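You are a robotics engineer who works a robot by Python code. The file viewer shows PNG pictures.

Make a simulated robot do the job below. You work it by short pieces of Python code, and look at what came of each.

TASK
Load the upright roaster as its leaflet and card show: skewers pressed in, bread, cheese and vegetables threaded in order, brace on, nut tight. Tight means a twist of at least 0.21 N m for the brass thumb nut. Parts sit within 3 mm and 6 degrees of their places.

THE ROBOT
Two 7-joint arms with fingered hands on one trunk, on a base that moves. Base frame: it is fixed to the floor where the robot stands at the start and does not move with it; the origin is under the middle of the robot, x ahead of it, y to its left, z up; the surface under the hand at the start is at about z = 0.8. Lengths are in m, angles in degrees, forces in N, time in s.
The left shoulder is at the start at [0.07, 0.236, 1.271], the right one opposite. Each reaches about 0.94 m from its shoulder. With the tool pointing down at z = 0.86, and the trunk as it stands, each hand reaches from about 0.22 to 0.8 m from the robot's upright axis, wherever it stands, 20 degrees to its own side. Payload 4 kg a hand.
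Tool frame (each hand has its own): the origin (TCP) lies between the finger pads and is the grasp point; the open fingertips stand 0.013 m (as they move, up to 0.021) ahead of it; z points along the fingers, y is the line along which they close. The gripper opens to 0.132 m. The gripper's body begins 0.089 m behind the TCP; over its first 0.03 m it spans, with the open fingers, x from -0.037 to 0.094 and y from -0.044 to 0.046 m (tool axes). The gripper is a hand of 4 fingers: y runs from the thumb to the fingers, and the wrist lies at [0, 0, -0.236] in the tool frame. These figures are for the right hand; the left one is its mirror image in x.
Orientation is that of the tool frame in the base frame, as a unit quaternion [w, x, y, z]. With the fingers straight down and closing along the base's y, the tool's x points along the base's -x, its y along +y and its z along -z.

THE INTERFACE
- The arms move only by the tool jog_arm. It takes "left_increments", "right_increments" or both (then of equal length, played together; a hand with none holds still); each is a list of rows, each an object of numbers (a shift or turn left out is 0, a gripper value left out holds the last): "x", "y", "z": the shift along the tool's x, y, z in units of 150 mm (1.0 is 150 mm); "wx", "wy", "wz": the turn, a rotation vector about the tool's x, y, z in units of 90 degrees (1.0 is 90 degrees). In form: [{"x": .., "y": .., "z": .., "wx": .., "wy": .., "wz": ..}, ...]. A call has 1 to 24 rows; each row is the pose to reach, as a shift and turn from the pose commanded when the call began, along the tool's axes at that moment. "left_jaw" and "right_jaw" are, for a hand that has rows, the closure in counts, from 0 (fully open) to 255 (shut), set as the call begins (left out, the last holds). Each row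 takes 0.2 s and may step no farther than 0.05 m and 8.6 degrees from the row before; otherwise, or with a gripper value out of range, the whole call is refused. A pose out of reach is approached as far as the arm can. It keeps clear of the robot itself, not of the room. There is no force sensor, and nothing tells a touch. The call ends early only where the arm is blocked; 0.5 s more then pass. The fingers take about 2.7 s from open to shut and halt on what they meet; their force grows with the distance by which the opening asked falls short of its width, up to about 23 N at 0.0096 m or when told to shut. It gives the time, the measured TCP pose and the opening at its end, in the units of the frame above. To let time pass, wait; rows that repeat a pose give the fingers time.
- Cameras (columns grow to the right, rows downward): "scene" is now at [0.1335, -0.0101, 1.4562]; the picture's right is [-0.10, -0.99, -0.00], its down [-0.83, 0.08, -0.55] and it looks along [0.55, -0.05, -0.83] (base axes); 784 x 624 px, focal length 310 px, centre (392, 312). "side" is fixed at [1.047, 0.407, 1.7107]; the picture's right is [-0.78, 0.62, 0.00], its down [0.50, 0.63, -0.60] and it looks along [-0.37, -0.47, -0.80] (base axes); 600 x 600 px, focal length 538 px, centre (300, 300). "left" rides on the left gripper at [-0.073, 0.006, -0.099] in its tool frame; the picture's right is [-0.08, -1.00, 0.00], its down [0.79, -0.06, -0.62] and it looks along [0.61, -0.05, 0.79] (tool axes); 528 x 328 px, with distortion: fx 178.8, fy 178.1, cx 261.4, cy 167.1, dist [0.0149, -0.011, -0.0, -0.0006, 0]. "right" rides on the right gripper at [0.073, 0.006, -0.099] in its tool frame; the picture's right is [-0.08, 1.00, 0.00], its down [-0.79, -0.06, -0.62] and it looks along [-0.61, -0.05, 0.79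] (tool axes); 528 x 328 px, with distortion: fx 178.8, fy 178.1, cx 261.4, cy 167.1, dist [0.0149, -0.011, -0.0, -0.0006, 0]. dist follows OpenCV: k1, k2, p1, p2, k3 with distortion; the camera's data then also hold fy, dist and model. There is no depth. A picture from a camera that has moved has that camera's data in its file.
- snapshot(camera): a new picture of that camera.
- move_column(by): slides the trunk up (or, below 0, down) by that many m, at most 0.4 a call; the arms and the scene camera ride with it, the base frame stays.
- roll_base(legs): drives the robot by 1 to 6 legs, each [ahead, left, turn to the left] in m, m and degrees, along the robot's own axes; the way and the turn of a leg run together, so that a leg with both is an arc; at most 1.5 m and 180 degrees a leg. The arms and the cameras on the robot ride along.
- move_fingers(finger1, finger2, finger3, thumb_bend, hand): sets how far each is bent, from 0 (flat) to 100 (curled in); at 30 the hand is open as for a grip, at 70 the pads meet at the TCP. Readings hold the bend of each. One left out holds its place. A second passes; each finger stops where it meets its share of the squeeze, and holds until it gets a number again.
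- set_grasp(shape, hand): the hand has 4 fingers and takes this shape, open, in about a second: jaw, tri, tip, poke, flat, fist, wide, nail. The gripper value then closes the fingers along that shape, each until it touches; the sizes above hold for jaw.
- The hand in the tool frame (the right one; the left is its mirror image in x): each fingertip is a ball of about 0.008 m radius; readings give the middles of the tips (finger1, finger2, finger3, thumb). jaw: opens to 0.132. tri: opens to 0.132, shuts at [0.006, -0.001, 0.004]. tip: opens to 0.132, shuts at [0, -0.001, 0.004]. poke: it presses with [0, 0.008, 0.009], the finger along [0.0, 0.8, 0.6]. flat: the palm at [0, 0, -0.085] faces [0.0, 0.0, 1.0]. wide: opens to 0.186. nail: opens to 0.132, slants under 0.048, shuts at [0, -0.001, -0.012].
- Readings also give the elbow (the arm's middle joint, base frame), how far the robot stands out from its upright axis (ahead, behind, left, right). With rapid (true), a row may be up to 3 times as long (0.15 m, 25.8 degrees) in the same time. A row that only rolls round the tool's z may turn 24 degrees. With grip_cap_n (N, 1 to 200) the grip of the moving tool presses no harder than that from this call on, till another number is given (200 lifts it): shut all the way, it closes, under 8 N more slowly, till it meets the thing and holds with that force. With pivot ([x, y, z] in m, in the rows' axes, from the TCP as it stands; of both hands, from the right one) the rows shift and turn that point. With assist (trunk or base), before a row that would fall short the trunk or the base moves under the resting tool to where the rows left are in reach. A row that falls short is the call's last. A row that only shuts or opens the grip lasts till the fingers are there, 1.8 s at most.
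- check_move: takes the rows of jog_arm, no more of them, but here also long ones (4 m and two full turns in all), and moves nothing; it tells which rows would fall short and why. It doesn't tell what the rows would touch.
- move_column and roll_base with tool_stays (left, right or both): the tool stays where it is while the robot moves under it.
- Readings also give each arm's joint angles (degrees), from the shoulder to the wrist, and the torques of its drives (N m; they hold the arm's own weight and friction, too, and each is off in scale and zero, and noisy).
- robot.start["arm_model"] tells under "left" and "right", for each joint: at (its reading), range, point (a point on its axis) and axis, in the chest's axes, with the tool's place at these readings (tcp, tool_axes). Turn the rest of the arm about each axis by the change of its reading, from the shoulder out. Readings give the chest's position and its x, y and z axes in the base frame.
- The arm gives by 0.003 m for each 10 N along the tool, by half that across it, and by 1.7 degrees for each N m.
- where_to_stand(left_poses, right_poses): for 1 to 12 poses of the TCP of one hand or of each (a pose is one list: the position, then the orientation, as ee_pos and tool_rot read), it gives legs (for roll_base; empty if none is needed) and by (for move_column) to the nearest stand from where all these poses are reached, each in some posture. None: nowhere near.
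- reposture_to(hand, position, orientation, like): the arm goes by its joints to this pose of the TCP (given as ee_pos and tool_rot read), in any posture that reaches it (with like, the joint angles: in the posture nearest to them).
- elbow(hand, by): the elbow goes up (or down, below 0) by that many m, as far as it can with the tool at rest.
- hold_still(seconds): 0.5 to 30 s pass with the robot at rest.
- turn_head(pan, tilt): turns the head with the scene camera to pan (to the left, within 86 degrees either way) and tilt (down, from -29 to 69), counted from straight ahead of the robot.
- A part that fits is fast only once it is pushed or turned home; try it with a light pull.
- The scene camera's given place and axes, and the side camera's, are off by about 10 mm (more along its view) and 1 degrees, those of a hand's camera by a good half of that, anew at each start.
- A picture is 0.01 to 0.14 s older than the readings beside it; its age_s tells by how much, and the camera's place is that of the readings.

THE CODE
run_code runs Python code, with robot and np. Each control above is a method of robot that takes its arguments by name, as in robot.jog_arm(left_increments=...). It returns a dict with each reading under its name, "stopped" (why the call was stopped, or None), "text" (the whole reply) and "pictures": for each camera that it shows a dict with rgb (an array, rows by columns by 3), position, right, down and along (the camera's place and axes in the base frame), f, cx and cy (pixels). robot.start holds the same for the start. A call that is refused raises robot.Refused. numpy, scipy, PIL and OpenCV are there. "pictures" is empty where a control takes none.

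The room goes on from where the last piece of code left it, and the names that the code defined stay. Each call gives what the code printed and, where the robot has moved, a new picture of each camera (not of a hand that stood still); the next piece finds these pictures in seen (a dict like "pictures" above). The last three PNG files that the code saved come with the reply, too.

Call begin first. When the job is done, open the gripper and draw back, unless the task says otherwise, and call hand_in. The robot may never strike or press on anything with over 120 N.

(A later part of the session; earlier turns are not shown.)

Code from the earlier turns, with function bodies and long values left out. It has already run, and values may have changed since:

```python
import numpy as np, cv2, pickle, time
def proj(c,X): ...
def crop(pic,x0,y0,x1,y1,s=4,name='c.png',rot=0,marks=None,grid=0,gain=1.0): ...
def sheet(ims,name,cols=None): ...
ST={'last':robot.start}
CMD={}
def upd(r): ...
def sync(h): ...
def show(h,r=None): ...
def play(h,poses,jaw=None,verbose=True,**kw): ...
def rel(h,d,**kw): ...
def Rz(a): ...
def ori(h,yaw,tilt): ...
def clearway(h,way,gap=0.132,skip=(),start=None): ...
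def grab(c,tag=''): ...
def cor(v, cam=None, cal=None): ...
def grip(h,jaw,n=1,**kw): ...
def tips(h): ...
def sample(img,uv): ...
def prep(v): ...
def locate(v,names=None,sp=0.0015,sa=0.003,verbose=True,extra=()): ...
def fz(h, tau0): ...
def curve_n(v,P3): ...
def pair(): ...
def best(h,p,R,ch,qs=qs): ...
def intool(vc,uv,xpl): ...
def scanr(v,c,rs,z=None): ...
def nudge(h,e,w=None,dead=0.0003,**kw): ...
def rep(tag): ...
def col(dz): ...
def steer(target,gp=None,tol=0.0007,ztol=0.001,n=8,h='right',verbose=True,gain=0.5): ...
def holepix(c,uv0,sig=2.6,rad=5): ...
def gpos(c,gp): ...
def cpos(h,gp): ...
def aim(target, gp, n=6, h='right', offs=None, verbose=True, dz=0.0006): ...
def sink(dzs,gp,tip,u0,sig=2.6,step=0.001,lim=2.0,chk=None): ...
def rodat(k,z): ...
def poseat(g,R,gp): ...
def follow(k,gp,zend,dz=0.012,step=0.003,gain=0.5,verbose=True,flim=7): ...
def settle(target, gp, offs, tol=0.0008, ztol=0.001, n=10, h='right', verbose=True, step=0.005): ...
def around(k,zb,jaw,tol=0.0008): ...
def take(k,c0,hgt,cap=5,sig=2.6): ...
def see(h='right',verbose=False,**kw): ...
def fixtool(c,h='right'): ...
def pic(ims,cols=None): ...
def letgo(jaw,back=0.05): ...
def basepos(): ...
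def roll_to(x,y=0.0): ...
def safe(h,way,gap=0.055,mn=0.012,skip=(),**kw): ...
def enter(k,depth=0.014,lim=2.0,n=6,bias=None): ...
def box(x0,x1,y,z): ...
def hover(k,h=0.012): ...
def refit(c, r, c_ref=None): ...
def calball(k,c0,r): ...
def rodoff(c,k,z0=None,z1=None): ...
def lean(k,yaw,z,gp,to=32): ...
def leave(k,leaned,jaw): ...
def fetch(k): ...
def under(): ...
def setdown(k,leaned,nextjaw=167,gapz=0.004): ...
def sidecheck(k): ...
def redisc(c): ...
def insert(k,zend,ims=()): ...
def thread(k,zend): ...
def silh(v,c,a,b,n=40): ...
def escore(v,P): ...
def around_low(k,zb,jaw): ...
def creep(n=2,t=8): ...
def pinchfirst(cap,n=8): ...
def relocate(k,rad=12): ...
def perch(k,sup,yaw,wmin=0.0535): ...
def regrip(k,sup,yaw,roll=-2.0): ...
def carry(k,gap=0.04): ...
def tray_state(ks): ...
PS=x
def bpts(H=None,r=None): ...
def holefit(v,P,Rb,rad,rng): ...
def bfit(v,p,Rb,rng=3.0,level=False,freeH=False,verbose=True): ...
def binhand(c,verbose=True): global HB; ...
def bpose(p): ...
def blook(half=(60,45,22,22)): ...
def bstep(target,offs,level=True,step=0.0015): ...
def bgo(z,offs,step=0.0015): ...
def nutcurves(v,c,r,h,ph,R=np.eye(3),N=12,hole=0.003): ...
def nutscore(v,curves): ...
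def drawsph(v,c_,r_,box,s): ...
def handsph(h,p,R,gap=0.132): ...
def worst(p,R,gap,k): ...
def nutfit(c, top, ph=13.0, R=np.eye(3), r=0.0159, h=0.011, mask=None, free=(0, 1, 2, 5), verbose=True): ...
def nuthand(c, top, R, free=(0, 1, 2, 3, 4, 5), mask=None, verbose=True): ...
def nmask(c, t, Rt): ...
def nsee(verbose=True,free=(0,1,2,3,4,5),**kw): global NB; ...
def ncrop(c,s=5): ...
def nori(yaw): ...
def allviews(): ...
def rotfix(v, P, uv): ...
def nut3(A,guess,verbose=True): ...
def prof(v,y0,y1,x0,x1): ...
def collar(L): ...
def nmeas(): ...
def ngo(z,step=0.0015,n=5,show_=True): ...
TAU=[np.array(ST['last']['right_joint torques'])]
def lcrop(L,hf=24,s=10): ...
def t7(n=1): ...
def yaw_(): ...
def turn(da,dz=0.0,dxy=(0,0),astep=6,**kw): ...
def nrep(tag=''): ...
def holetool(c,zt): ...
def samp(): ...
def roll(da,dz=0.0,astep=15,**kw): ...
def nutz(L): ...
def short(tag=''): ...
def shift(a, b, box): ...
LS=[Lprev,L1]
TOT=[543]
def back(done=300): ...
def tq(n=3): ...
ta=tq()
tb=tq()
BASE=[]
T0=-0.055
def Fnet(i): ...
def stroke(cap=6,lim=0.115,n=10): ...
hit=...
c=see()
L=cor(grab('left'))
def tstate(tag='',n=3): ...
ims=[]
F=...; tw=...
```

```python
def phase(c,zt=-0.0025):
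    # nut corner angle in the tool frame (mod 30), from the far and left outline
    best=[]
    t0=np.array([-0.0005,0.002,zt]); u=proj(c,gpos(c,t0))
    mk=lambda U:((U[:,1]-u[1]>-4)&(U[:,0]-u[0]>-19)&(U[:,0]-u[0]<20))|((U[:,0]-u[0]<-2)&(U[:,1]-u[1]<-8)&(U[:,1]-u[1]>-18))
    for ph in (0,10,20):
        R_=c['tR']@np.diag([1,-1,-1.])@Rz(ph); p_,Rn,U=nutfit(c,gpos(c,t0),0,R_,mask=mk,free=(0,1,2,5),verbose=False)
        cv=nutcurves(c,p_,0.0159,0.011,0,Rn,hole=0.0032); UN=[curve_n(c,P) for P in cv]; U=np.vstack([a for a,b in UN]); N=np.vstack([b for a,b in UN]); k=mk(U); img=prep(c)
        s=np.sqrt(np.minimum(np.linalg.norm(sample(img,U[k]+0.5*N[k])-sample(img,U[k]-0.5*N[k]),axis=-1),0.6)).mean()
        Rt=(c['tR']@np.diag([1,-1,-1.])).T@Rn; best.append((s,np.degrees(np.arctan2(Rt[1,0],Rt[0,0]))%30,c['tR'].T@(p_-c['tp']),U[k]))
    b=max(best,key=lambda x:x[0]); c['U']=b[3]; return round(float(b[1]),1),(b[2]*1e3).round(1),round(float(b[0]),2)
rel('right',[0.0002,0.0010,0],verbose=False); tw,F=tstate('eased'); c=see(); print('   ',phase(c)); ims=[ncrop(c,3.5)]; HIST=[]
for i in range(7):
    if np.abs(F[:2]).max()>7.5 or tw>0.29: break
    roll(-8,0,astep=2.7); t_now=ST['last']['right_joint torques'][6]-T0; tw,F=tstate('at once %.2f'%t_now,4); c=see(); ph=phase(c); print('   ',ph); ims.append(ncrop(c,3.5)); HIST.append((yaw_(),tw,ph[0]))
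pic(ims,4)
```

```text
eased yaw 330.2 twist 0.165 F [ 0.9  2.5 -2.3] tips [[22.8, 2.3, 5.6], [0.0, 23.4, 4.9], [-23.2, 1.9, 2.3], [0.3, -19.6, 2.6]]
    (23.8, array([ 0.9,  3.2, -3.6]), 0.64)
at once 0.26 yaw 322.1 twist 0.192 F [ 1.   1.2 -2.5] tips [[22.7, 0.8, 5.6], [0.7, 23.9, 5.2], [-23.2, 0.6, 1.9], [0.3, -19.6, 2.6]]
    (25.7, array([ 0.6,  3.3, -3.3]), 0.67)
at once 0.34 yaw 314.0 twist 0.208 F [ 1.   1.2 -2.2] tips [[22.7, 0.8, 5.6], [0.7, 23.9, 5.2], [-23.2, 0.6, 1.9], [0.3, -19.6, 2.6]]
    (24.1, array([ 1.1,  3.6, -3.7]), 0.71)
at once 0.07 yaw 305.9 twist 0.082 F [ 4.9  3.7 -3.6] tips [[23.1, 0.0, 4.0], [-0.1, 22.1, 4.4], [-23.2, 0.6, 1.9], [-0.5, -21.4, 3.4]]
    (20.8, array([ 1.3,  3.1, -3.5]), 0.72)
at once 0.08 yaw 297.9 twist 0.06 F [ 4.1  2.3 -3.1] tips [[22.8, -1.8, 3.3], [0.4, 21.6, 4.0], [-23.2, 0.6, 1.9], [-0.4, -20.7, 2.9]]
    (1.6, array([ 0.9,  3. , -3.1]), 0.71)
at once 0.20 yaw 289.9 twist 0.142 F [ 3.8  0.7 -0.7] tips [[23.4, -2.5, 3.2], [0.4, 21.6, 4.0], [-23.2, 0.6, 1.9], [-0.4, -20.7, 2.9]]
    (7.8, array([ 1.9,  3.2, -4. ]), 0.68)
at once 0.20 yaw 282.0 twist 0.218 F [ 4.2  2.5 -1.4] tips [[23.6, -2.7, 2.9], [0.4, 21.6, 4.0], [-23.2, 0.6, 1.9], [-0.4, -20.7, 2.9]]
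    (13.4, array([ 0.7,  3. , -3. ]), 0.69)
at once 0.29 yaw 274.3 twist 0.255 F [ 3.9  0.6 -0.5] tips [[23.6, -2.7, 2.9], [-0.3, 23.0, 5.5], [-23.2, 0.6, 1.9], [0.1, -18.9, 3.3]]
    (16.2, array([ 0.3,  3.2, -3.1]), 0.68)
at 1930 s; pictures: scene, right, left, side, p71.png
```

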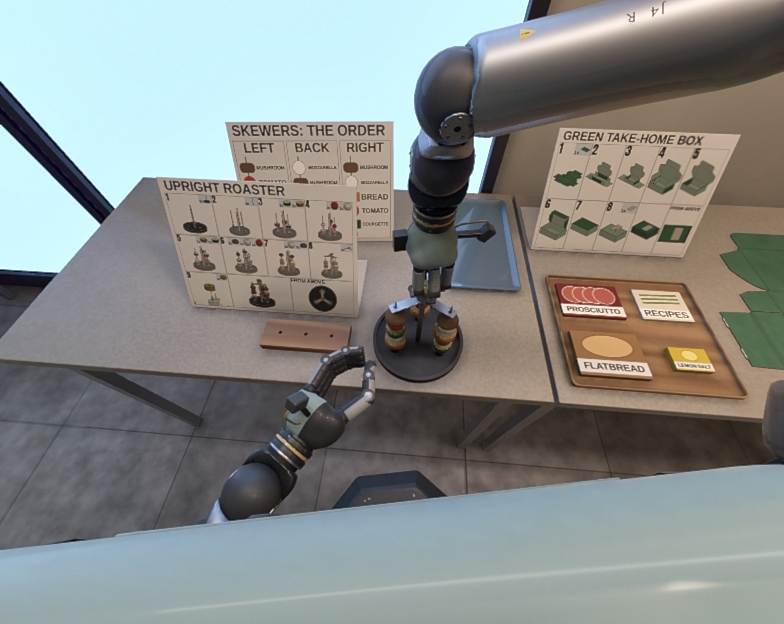

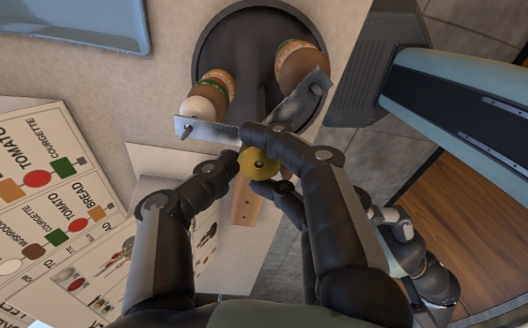

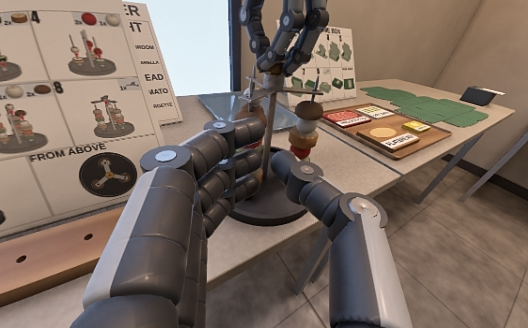

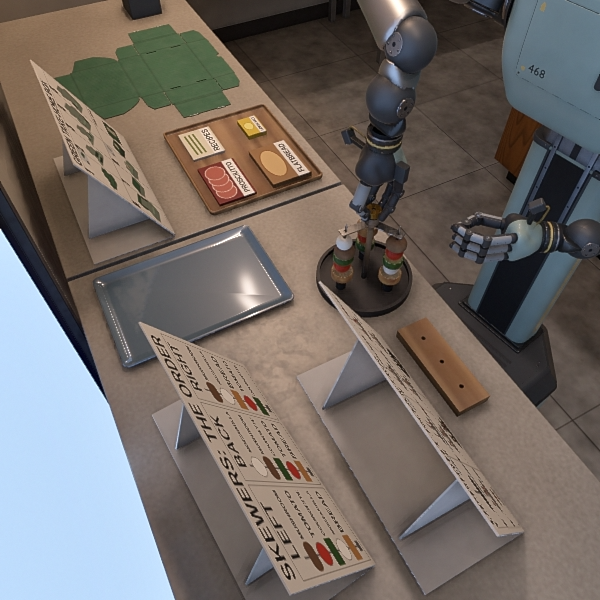

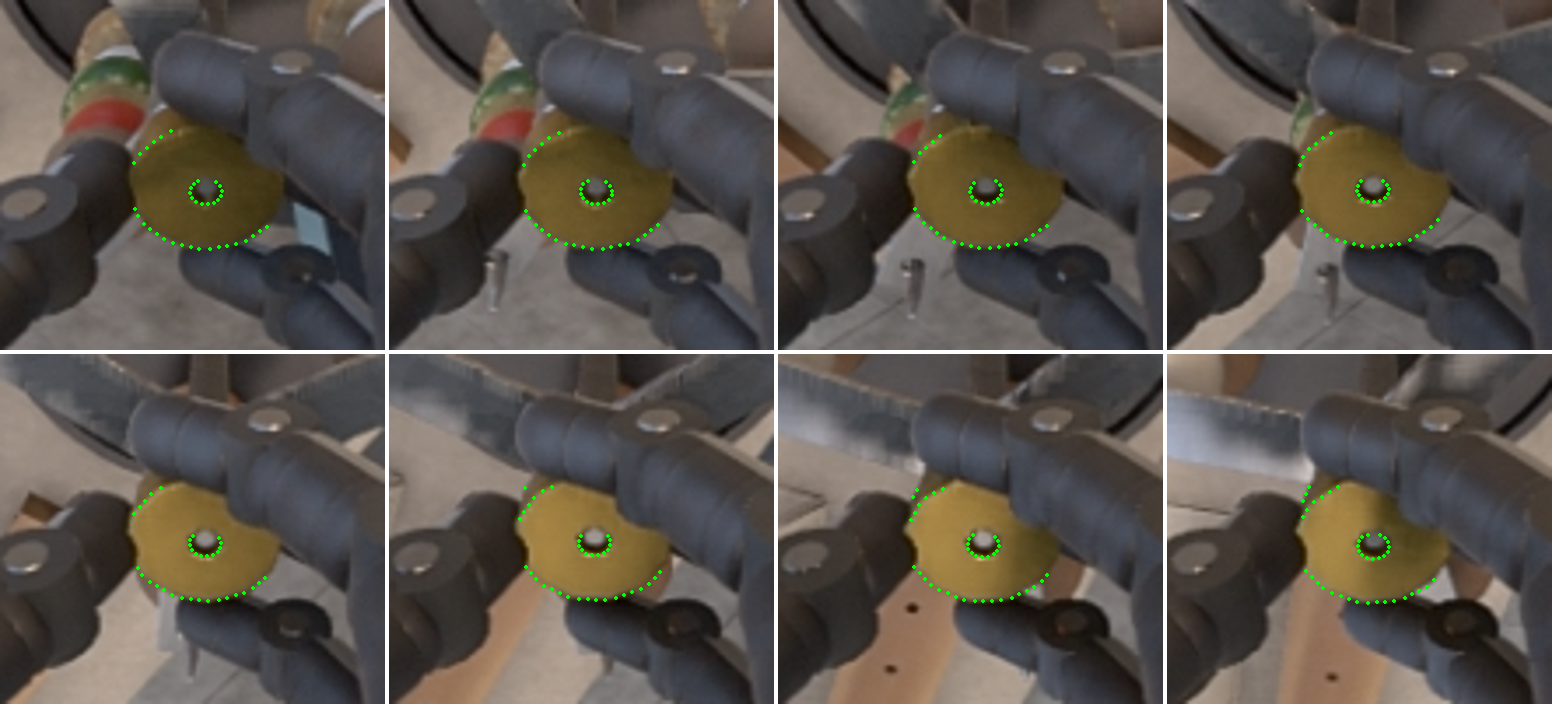

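```python
T0=-0.048
def tstate(tag='',n=3):
    t=tq(n); r=dict(ST['last']); r['right_joint torques']=t.tolist(); keep=ST['last']; ST['last']=r
    q7=keep['right_joint angles'][6]; qs=[b[1][6] for b in BASE]; w=np.exp(-0.5*((np.array(qs)-q7)/25)**2); base=(w[:,None]*np.array([b[0] for b in BASE])).sum(0)/w.sum()
    F=fz('right',base); ST['last']=keep
    print(tag,'yaw',round(yaw_(),1),'twist',round(t[6]-T0,3),'F',F,'tips',(np.array(r['right_fingertips'])*1e3).round(1).tolist()); return t[6]-T0,F
tw,F=tstate('cap 14')
grip('right',255,grip_cap_n=22); grip('right',255); tw,F=tstate('cap 22'); c=see(); print('   ',phase(c)); ims=[ncrop(c,3.5)]
for i in range(6):
    if np.abs(F[:2]).max()>8 or tw>0.33: break
    d=np.clip(F[:2]*0.00018,-0.0008,0.0008)*(np.abs(F[:2])>2.5); p,R=CMD['right']
    play('right',[(p+np.r_[d,0]*k/3,Rz(-7*k/3)@R) for k in (1,2,3)],verbose=False); t_now=ST['last']['right_joint torques'][6]-T0
    tw,F=tstate('at once %.2f'%t_now,4); c=see(); ph=phase(c); print('   ',ph); ims.append(ncrop(c,3.5)); HIST.append((yaw_(),tw,ph[0]))
    if tw<0.15: break
pic(ims,4)
```

```text
cap 14 yaw 274.3 twist 0.225 F [3.1 1.  0.2] tips [[23.6, -2.7, 2.9], [-0.3, 23.0, 5.5], [-23.2, 0.6, 1.9], [0.1, -18.9, 3.3]]
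cap 22 yaw 274.3 twist 0.265 F [ 5.   1.3 -1.5] tips [[22.8, -4.7, 3.8], [0.5, 23.5, 3.8], [-22.4, -4.4, -0.3], [0.0, -17.7, 1.6]]
    (16.2, array([ 1. ,  4.1, -4.1]), 0.67)
at once 0.29 yaw 267.2 twist 0.27 F [3.7 1.2 0.8] tips [[22.8, -4.7, 3.8], [0.1, 23.9, 3.5], [-22.4, -4.4, -0.3], [0.0, -17.7, 1.6]]
    (19.0, array([ 0.1,  4.3, -2.7]), 0.69)
at once 0.39 yaw 260.5 twist 0.326 F [ 3.3 -0.2 -0. ] tips [[23.1, -3.5, 1.4], [0.1, 23.9, 3.5], [-22.4, -4.4, -0.3], [0.0, -17.7, 1.6]]
    (27.7, array([ 1. ,  4.8, -3.6]), 0.65)
at once 0.31 yaw 253.6 twist 0.333 F [ 2.5 -0.5 -0.3] tips [[23.1, -3.5, 1.4], [0.1, 23.9, 3.5], [-22.4, -4.4, -0.3], [0.0, -17.7, 1.6]]
    (25.8, array([ 0.5,  4.5, -3.2]), 0.69)
at 1942 s; pictures: scene, right, left, side, p72.png
```

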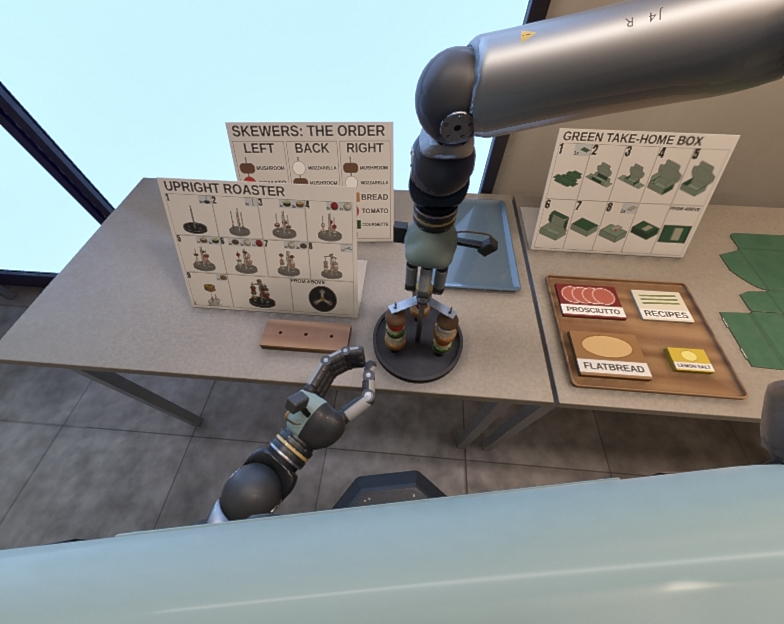

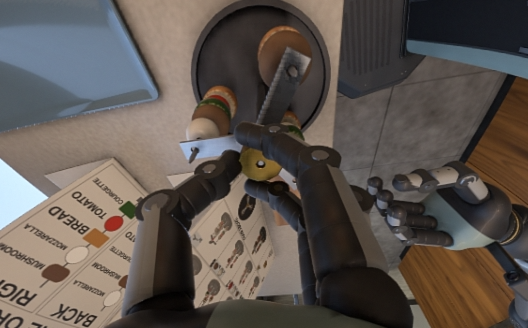

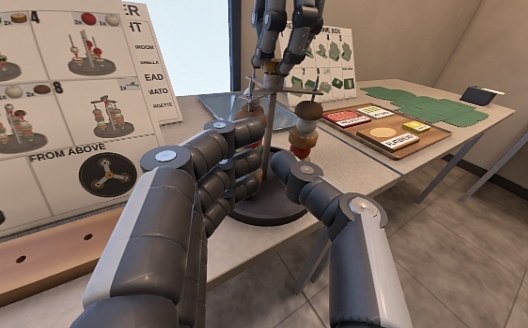

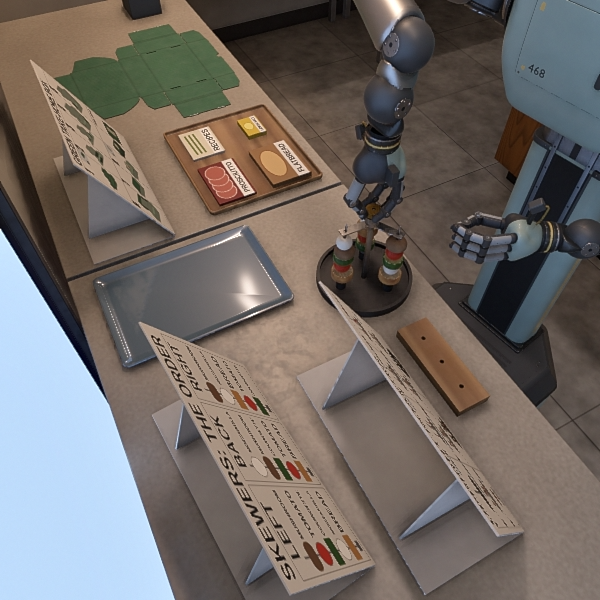

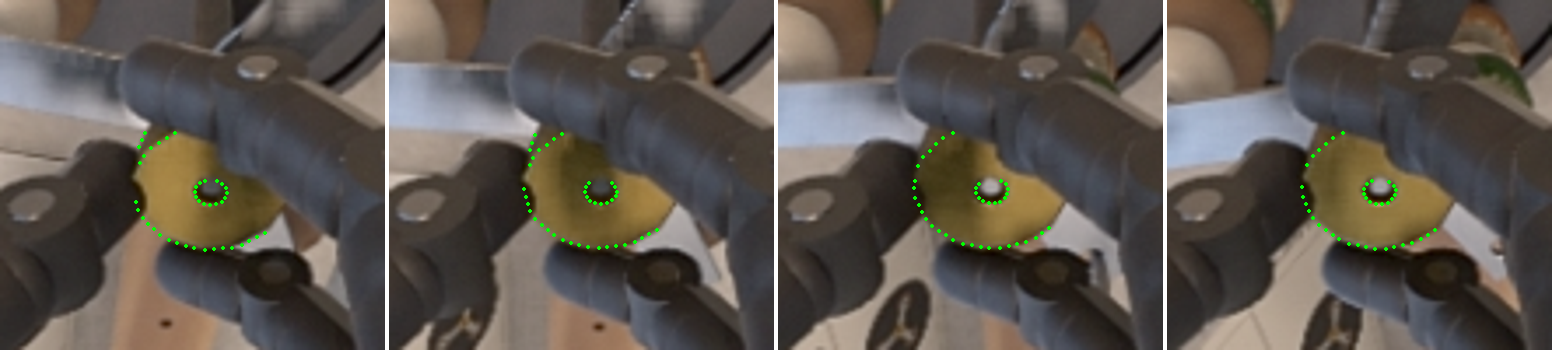

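```python
a=t7(10); 
grip('right',168); grip('right',168); tips('right'); b=t7(10)
print('held',a.mean().round(3),'+-',(a.std()/3).round(3),'open',b.mean().round(3),'+-',(b.std()/3).round(3),'twist',(a.mean()-b.mean()).round(3))
c=see(); ph1=phase(c); print(ph1, yaw_()); y=np.array(ST['last']['right_fingertips'])[:,1]; assert y[:3].min()>0.027 and y[3]<-0.028
rel('right',[0,0,0.02],step=0.005,verbose=False); rel('right',[0,0,0.035],step=0.012,verbose=False)
c2=see(verbose=True); L=cor(grab('left')); LS.append(L)
print('nut down px vs first',(shift(LS[0],L,(264,65,272,71))-shift(LS[0],L,(261,76,287,92))).round(2))
pic([ncrop(c,5),crop(c2,170,30,350,200,s=3.3,name=None,gain=1.2),crop(L,232,45,332,125,s=7,name=None,gain=1.3,grid=10)])
```

```text
right gap 0.0459 bend [57.0, 56.0, 56.0, 56.0] tips [[22.9, 29.8, 4.5], [-0.9, 31.5, 5.0], [-23.8, 30.4, 4.9], [-0.2, -32.3, 4.0]]
held 0.287 +- 0.007 open -0.029 +- 0.006 twist 0.316
(8.1, array([-0.2,  4. , -0.7]), 0.53) 252.75436723725932
locate right {'k0': 0.1, 'k1': 0.0, 'k2': 0.1} shift [ 0.  -0.2 -0.2] [-0.04  0.    0.02]
nut down px vs first [-1.    0.69]
at 1957 s; pictures: scene, right, side
```

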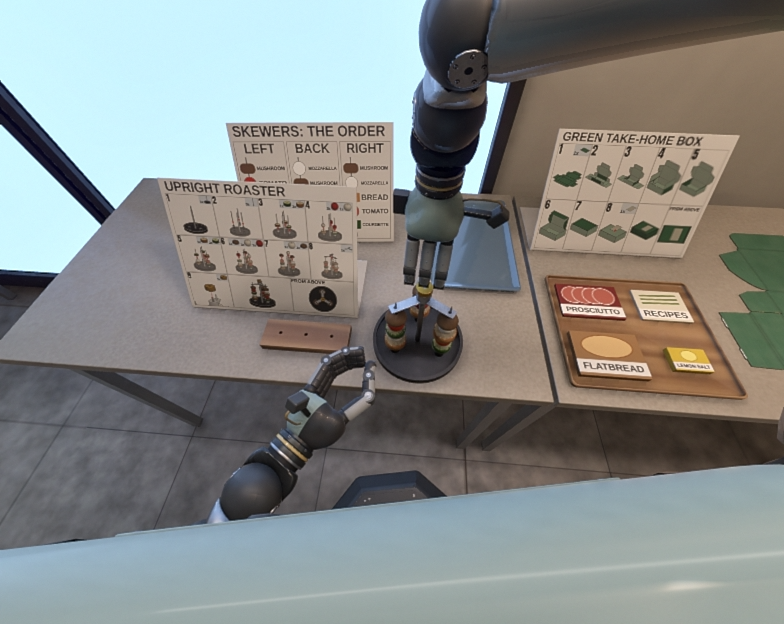

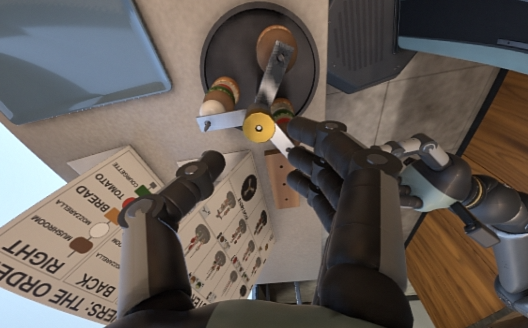

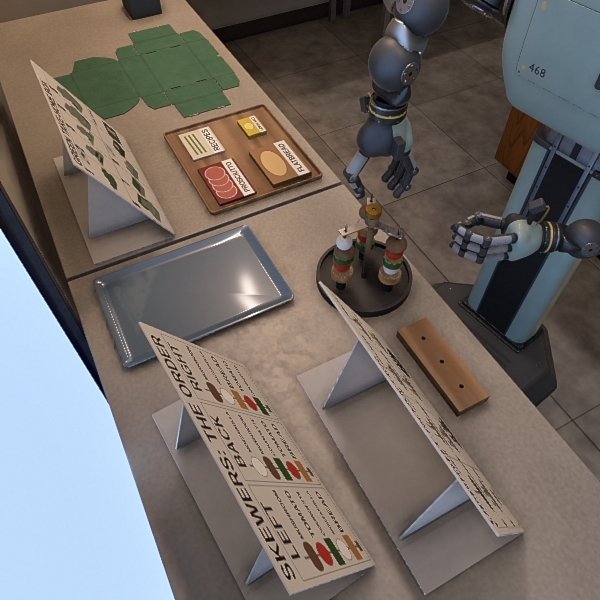

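View /workdir/runs/start0/p73.png

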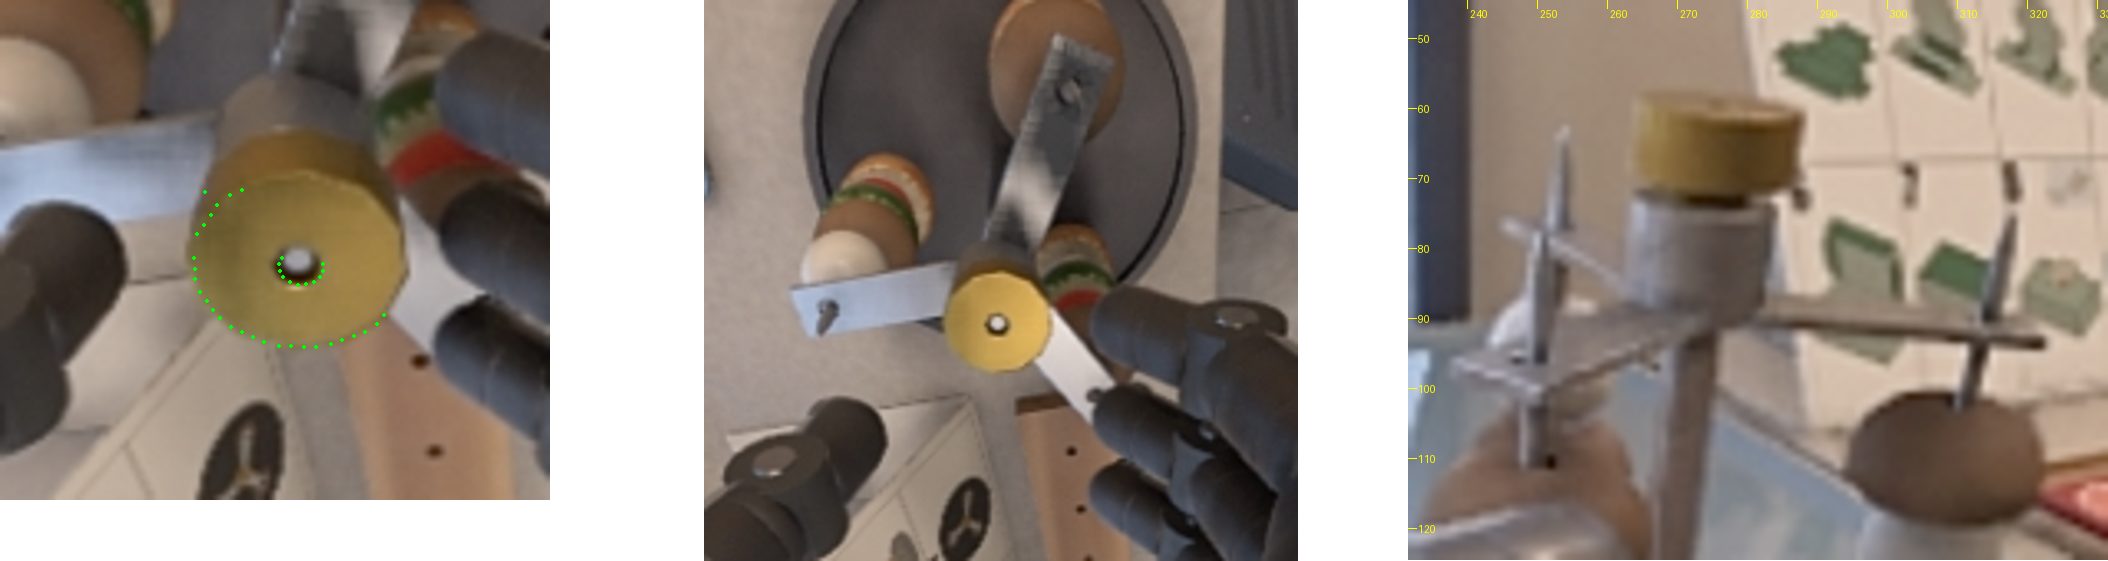

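```python
upd(robot.hold_still(seconds=10)); c3=see()
u=proj(c2,np.r_[PS[:2],1.007]).round().astype(int); box=(u[0]-14,u[1]-13,u[0]+14,u[1]+13); print('nut shift in 10 s',shift(c2,c3,box).round(2),'mean diff',np.abs(c2['rgb'][box[1]:box[3],box[0]:box[2]].astype(float)-c3['rgb'][box[1]:box[3],box[0]:box[2]]).mean().round(1))
n_a=crop(c2,u[0]-20,u[1]-20,u[0]+20,u[1]+20,s=8,name=None); n_b=crop(c3,u[0]-20,u[1]-20,u[0]+20,u[1]+20,s=8,name=None)
sync('right'); way=[((0.465,-0.11,1.10),None,0.02),((0.42,-0.24,1.11),ori('right',225,0)),((0.36,-0.33,1.10),ori('right',200,0))]
print(clearway('right',way,0.05)); safe('right',way,gap=0.05,mn=0.02,step=0.025); grip('right',0,grip_cap_n=10); grip('right',0); show('right')
sync('left'); p,R=CMD['left']; way=[(p-R[:,2]*0.045+[0,0,-0.02],None,0.015)]
print(clearway('left',way,0.132)); safe('left',way,gap=0.132,mn=0.02); grip('left',0,grip_cap_n=10); grip('left',0); show('left')
vl=grab('left'); vs=grab('scene'); vd=grab('side')
pic([crop(vl,200,50,350,240,s=5,name=None,gain=1.2),crop(vs,365,270,475,390,s=7.5,name=None,gain=1.3),crop(vd,310,195,420,320,s=7.5,name=None,gain=1.4)])
sheet([n_a,n_b,crop(vs,220,118,400,245,s=5,name=None)],'a.png')
```

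```text
nut shift in 10 s [0.43 0.07] mean diff 16.2
{'post': 0.054, 'skB': 0.065, 'skL': 0.065, 'skR': 0.067}
right t 1973.6 p [ 0.3596 -0.3324  1.0978] err mm [-0.4 -2.4 -2.2] deg [-0.15 -0.49  0.15] gap 0.1321 q [155.9, 63.7, -135.8, 135.5, -83.7, 28.3, 41.6] stop None
{'food': 0.1, 'brace': 0.107, 'table': 0.113, 'skL': 0.124}
left t 1977.7 p [0.318  0.0484 0.9445] err mm [ 0.4 -0.9 -1.7] deg [-0.1  -0.05  0.1 ] gap 0.1322 q [-16.0, 58.0, -67.8, 134.2, 37.4, 10.1, 101.5] stop None
at 1978 s; pictures: scene, right, left, side
```

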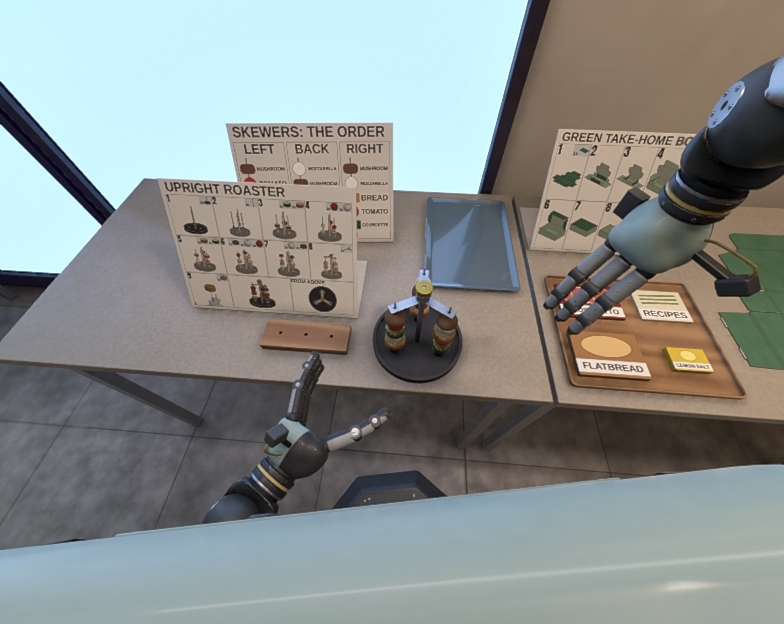

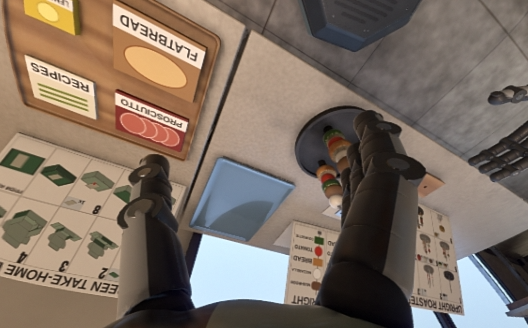

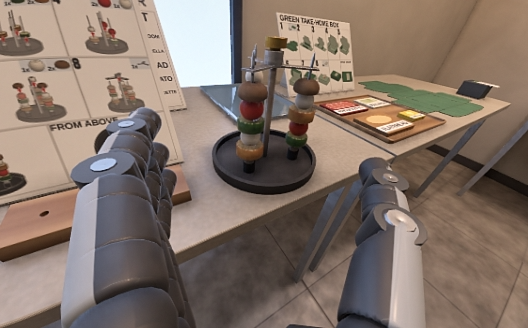

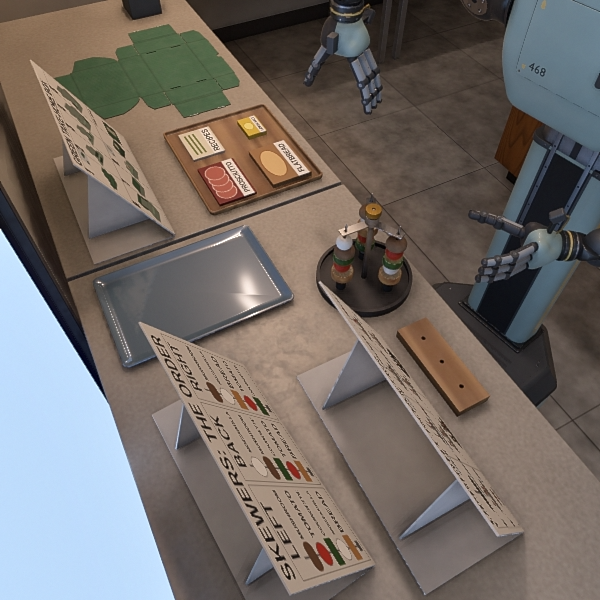

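View /workdir/runs/start0/p74.png

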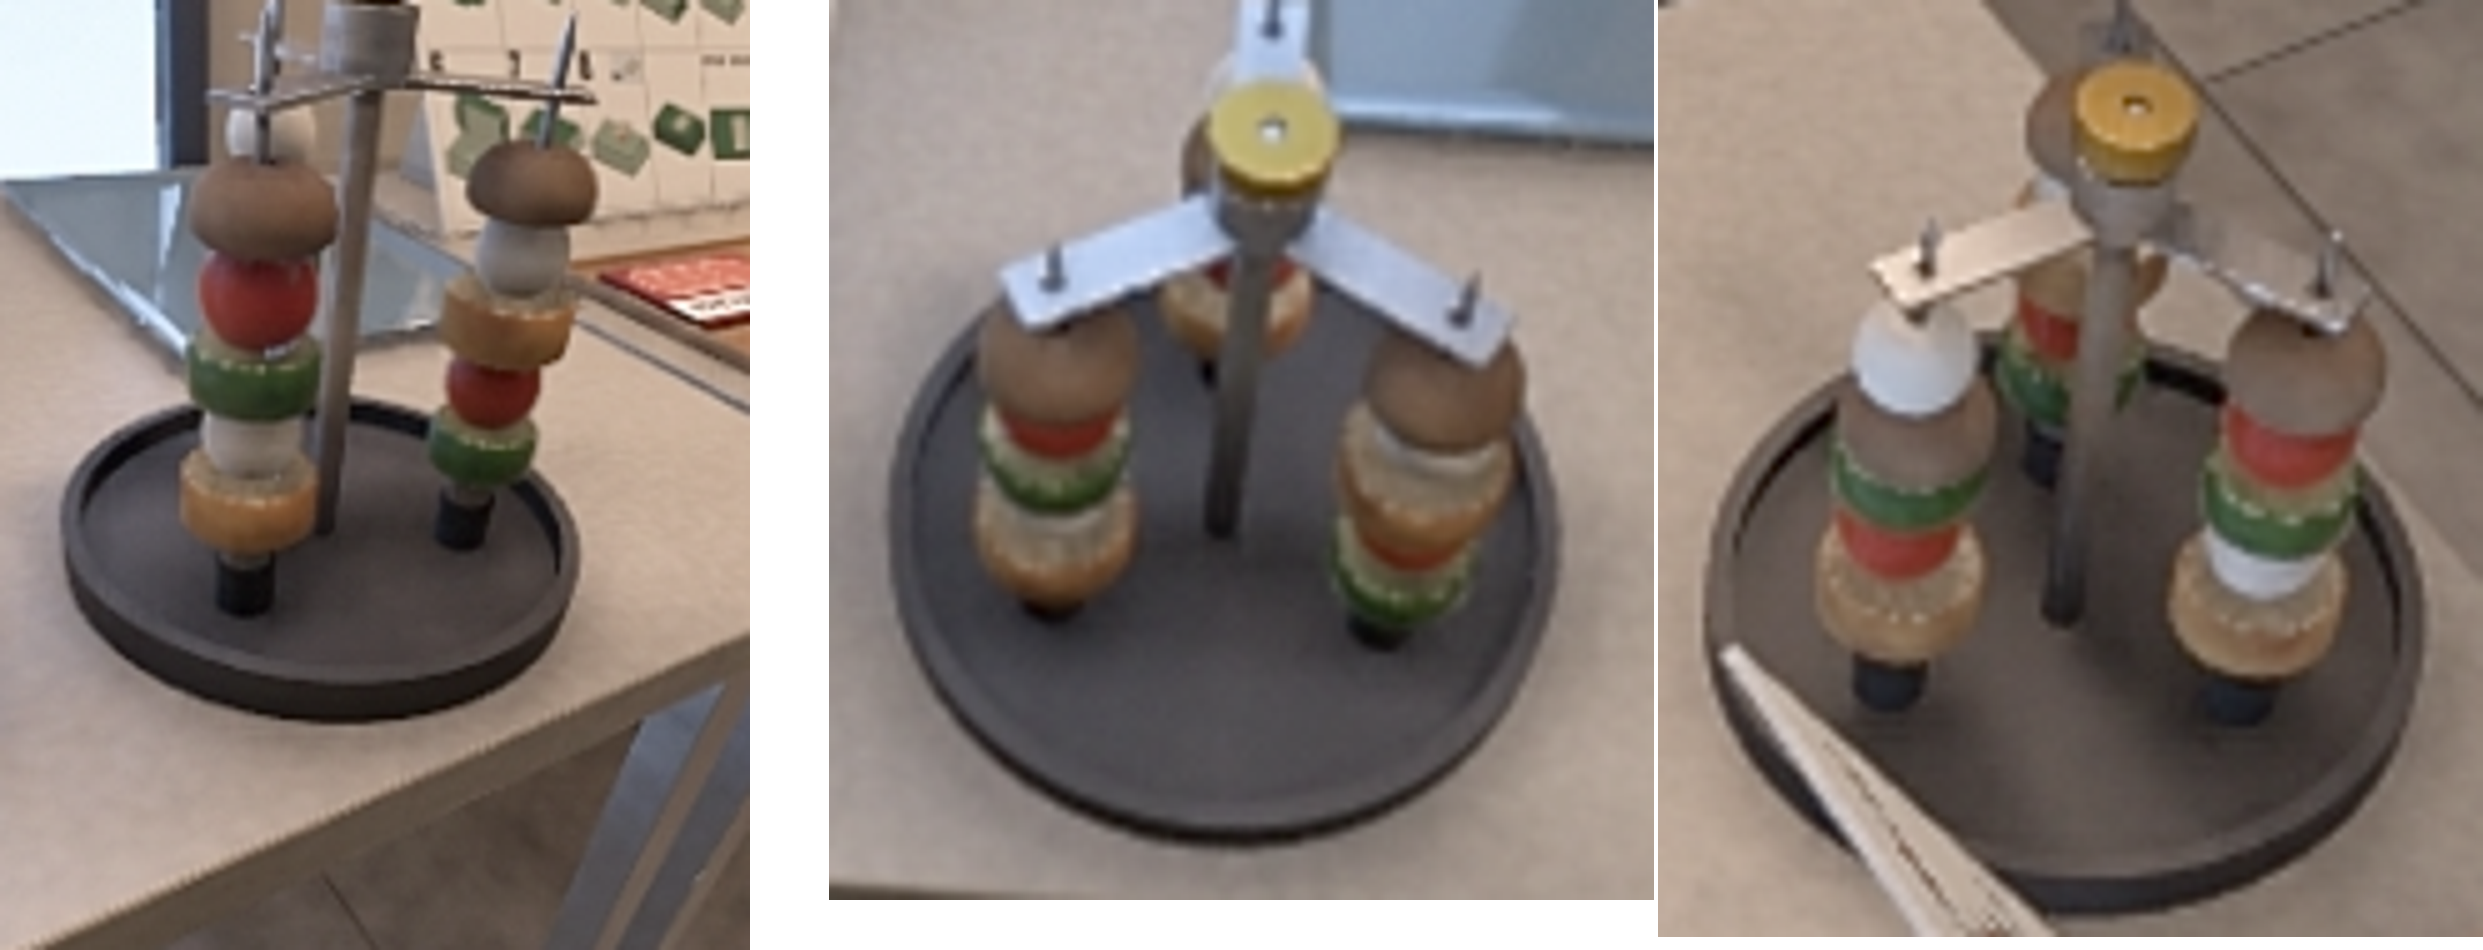

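View /workdir/runs/start0/a.png

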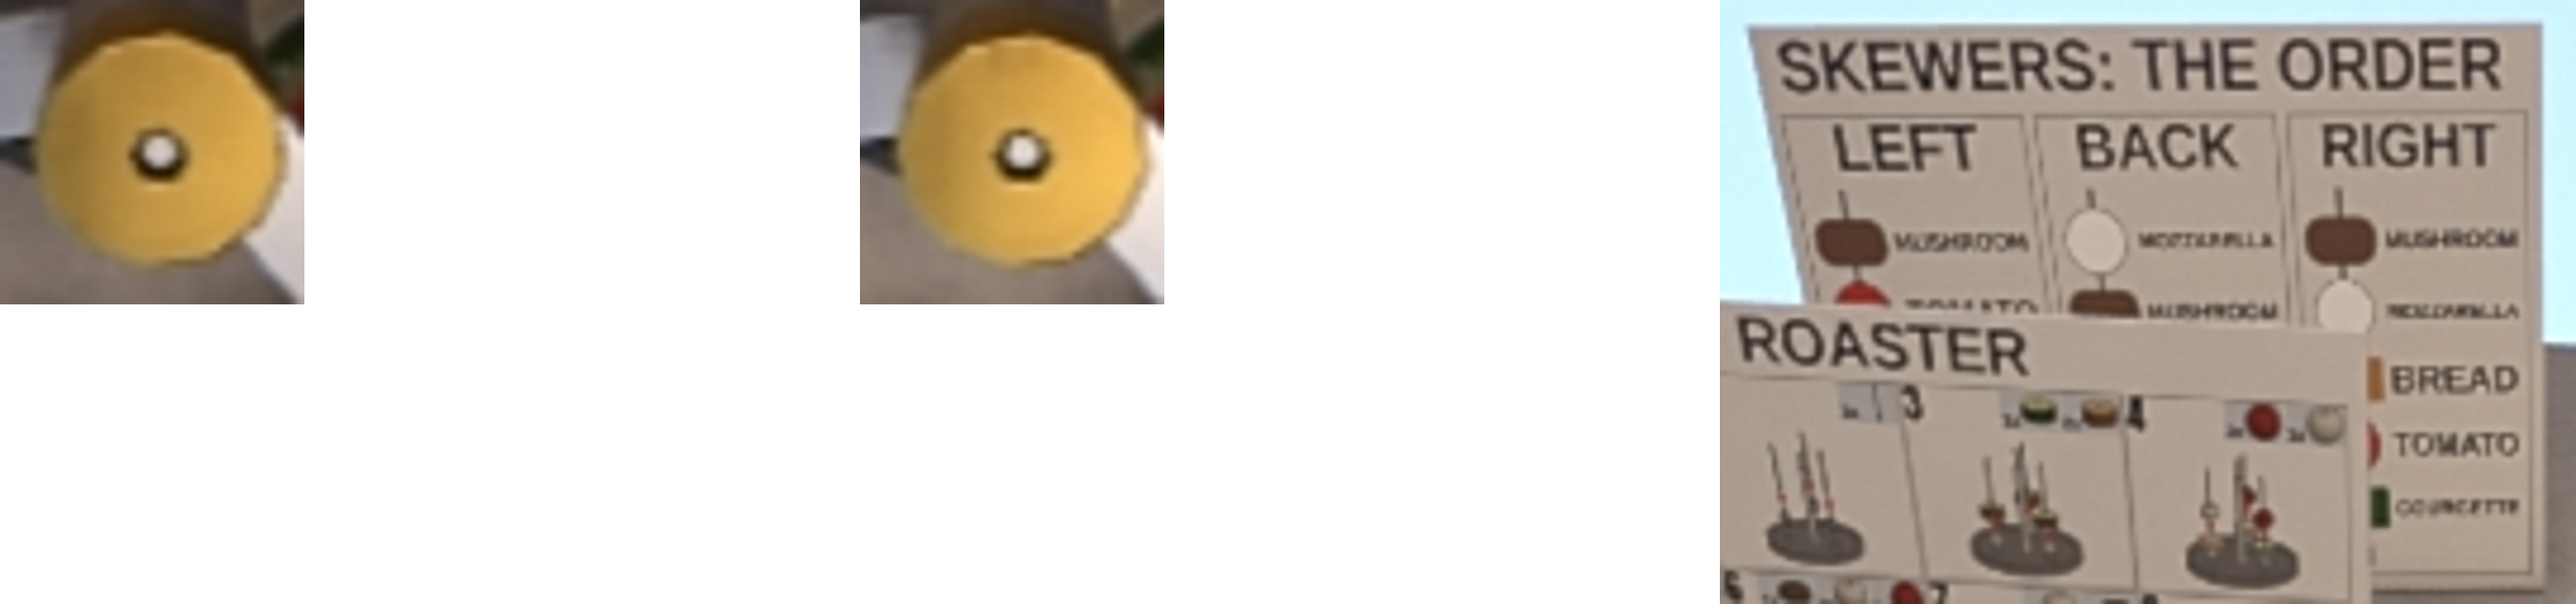

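```python
way=[((0.29,0.13,0.99),ori('left',-48,90)),((0.27,0.26,1.08),ori('left',-60,90))]
print(clearway('left',way,0.132)); safe('left',way,gap=0.132,mn=0.02,step=0.025); show('left')
vd=grab('side'); s0=robot.start['pictures']['side']
for k,bx in dict(leaflet=(440,440,525,540),card=(150,330,330,500),block=(400,322,490,412),tray=(95,280,150,365),roaster=(340,295,412,318),green=(40,70,170,255),snacks=(170,105,320,210)).items():
    print(k,'shift px',shift(s0,vd,bx).round(2))
sheet([crop(s0,0,0,600,600,s=1.4,name=None),crop(vd,0,0,600,600,s=1.4,name=None)],'final.png')
```

```text
{'table': 0.119, 'food': 0.143, 'brace': 0.149, 'skL': 0.167}
left t 1980.5 p [0.2642 0.2608 1.0762] err mm [-5.8  0.8 -3.8] deg [-0.28  0.16  0.27] gap 0.1322 q [-20.4, 116.0, -76.1, 137.5, 68.6, 50.2, 143.2] stop None
leaflet shift px [-0.01 -0.01]
card shift px [0. 0.]
block shift px [0.04 0.  ]
tray shift px [0.01 0.07]
roaster shift px [ 0.08 -0.01]
green shift px [-0. -0.]
snacks shift px [-0. -0.]
at 1980 s; pictures: scene, left, side, final.png
```

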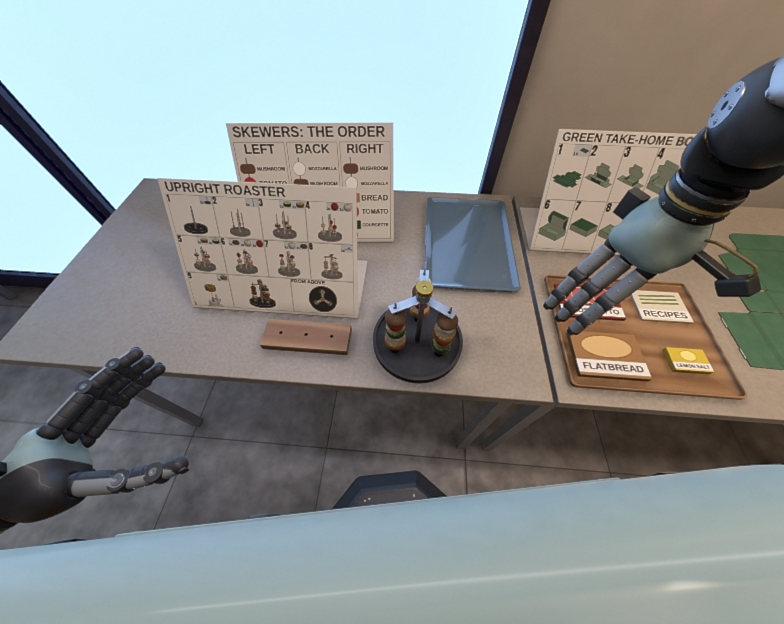

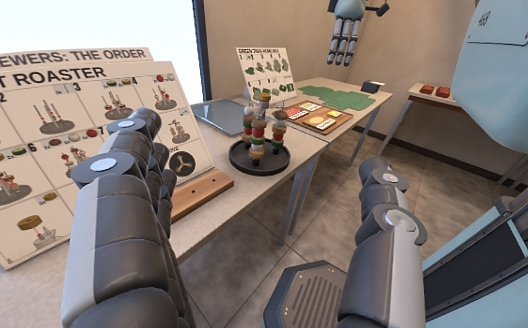

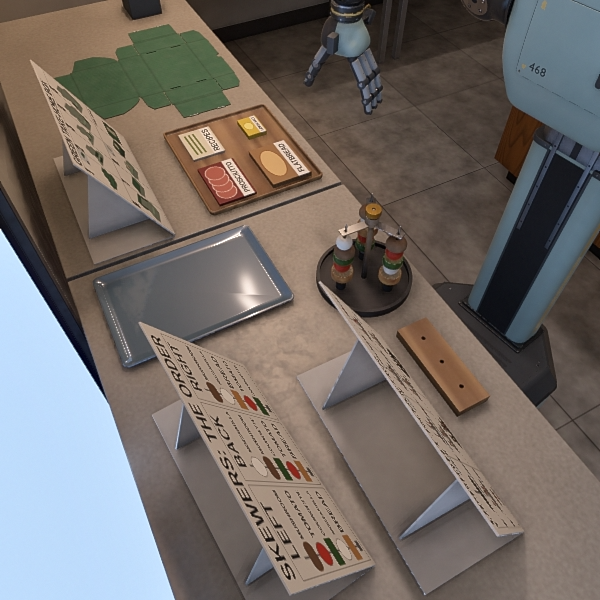

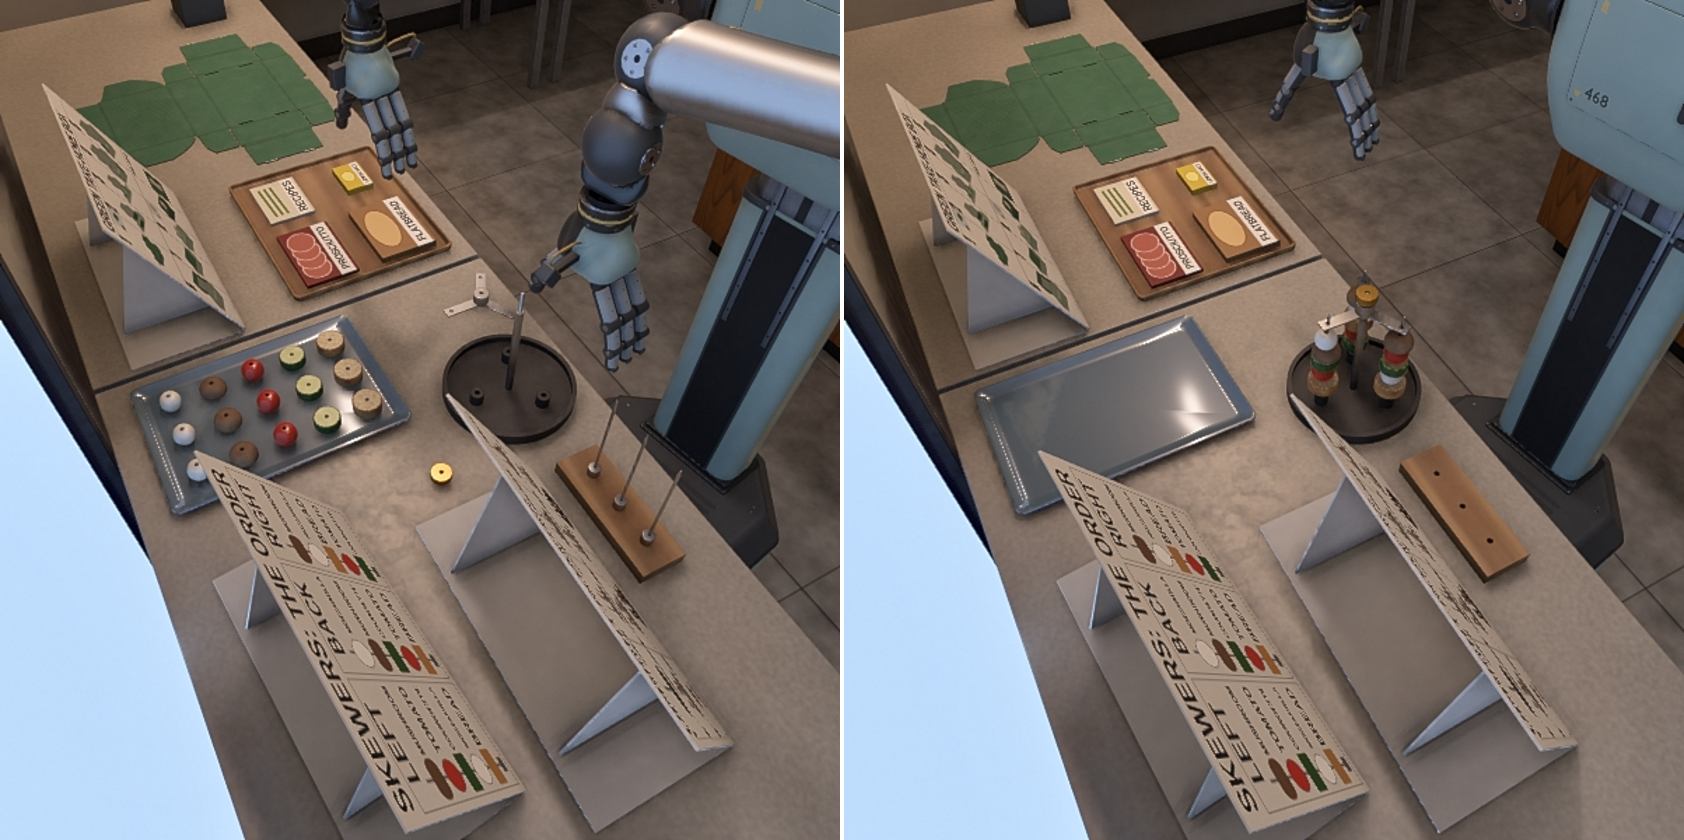

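Request:
hand_in()

```text
Handed in.
```

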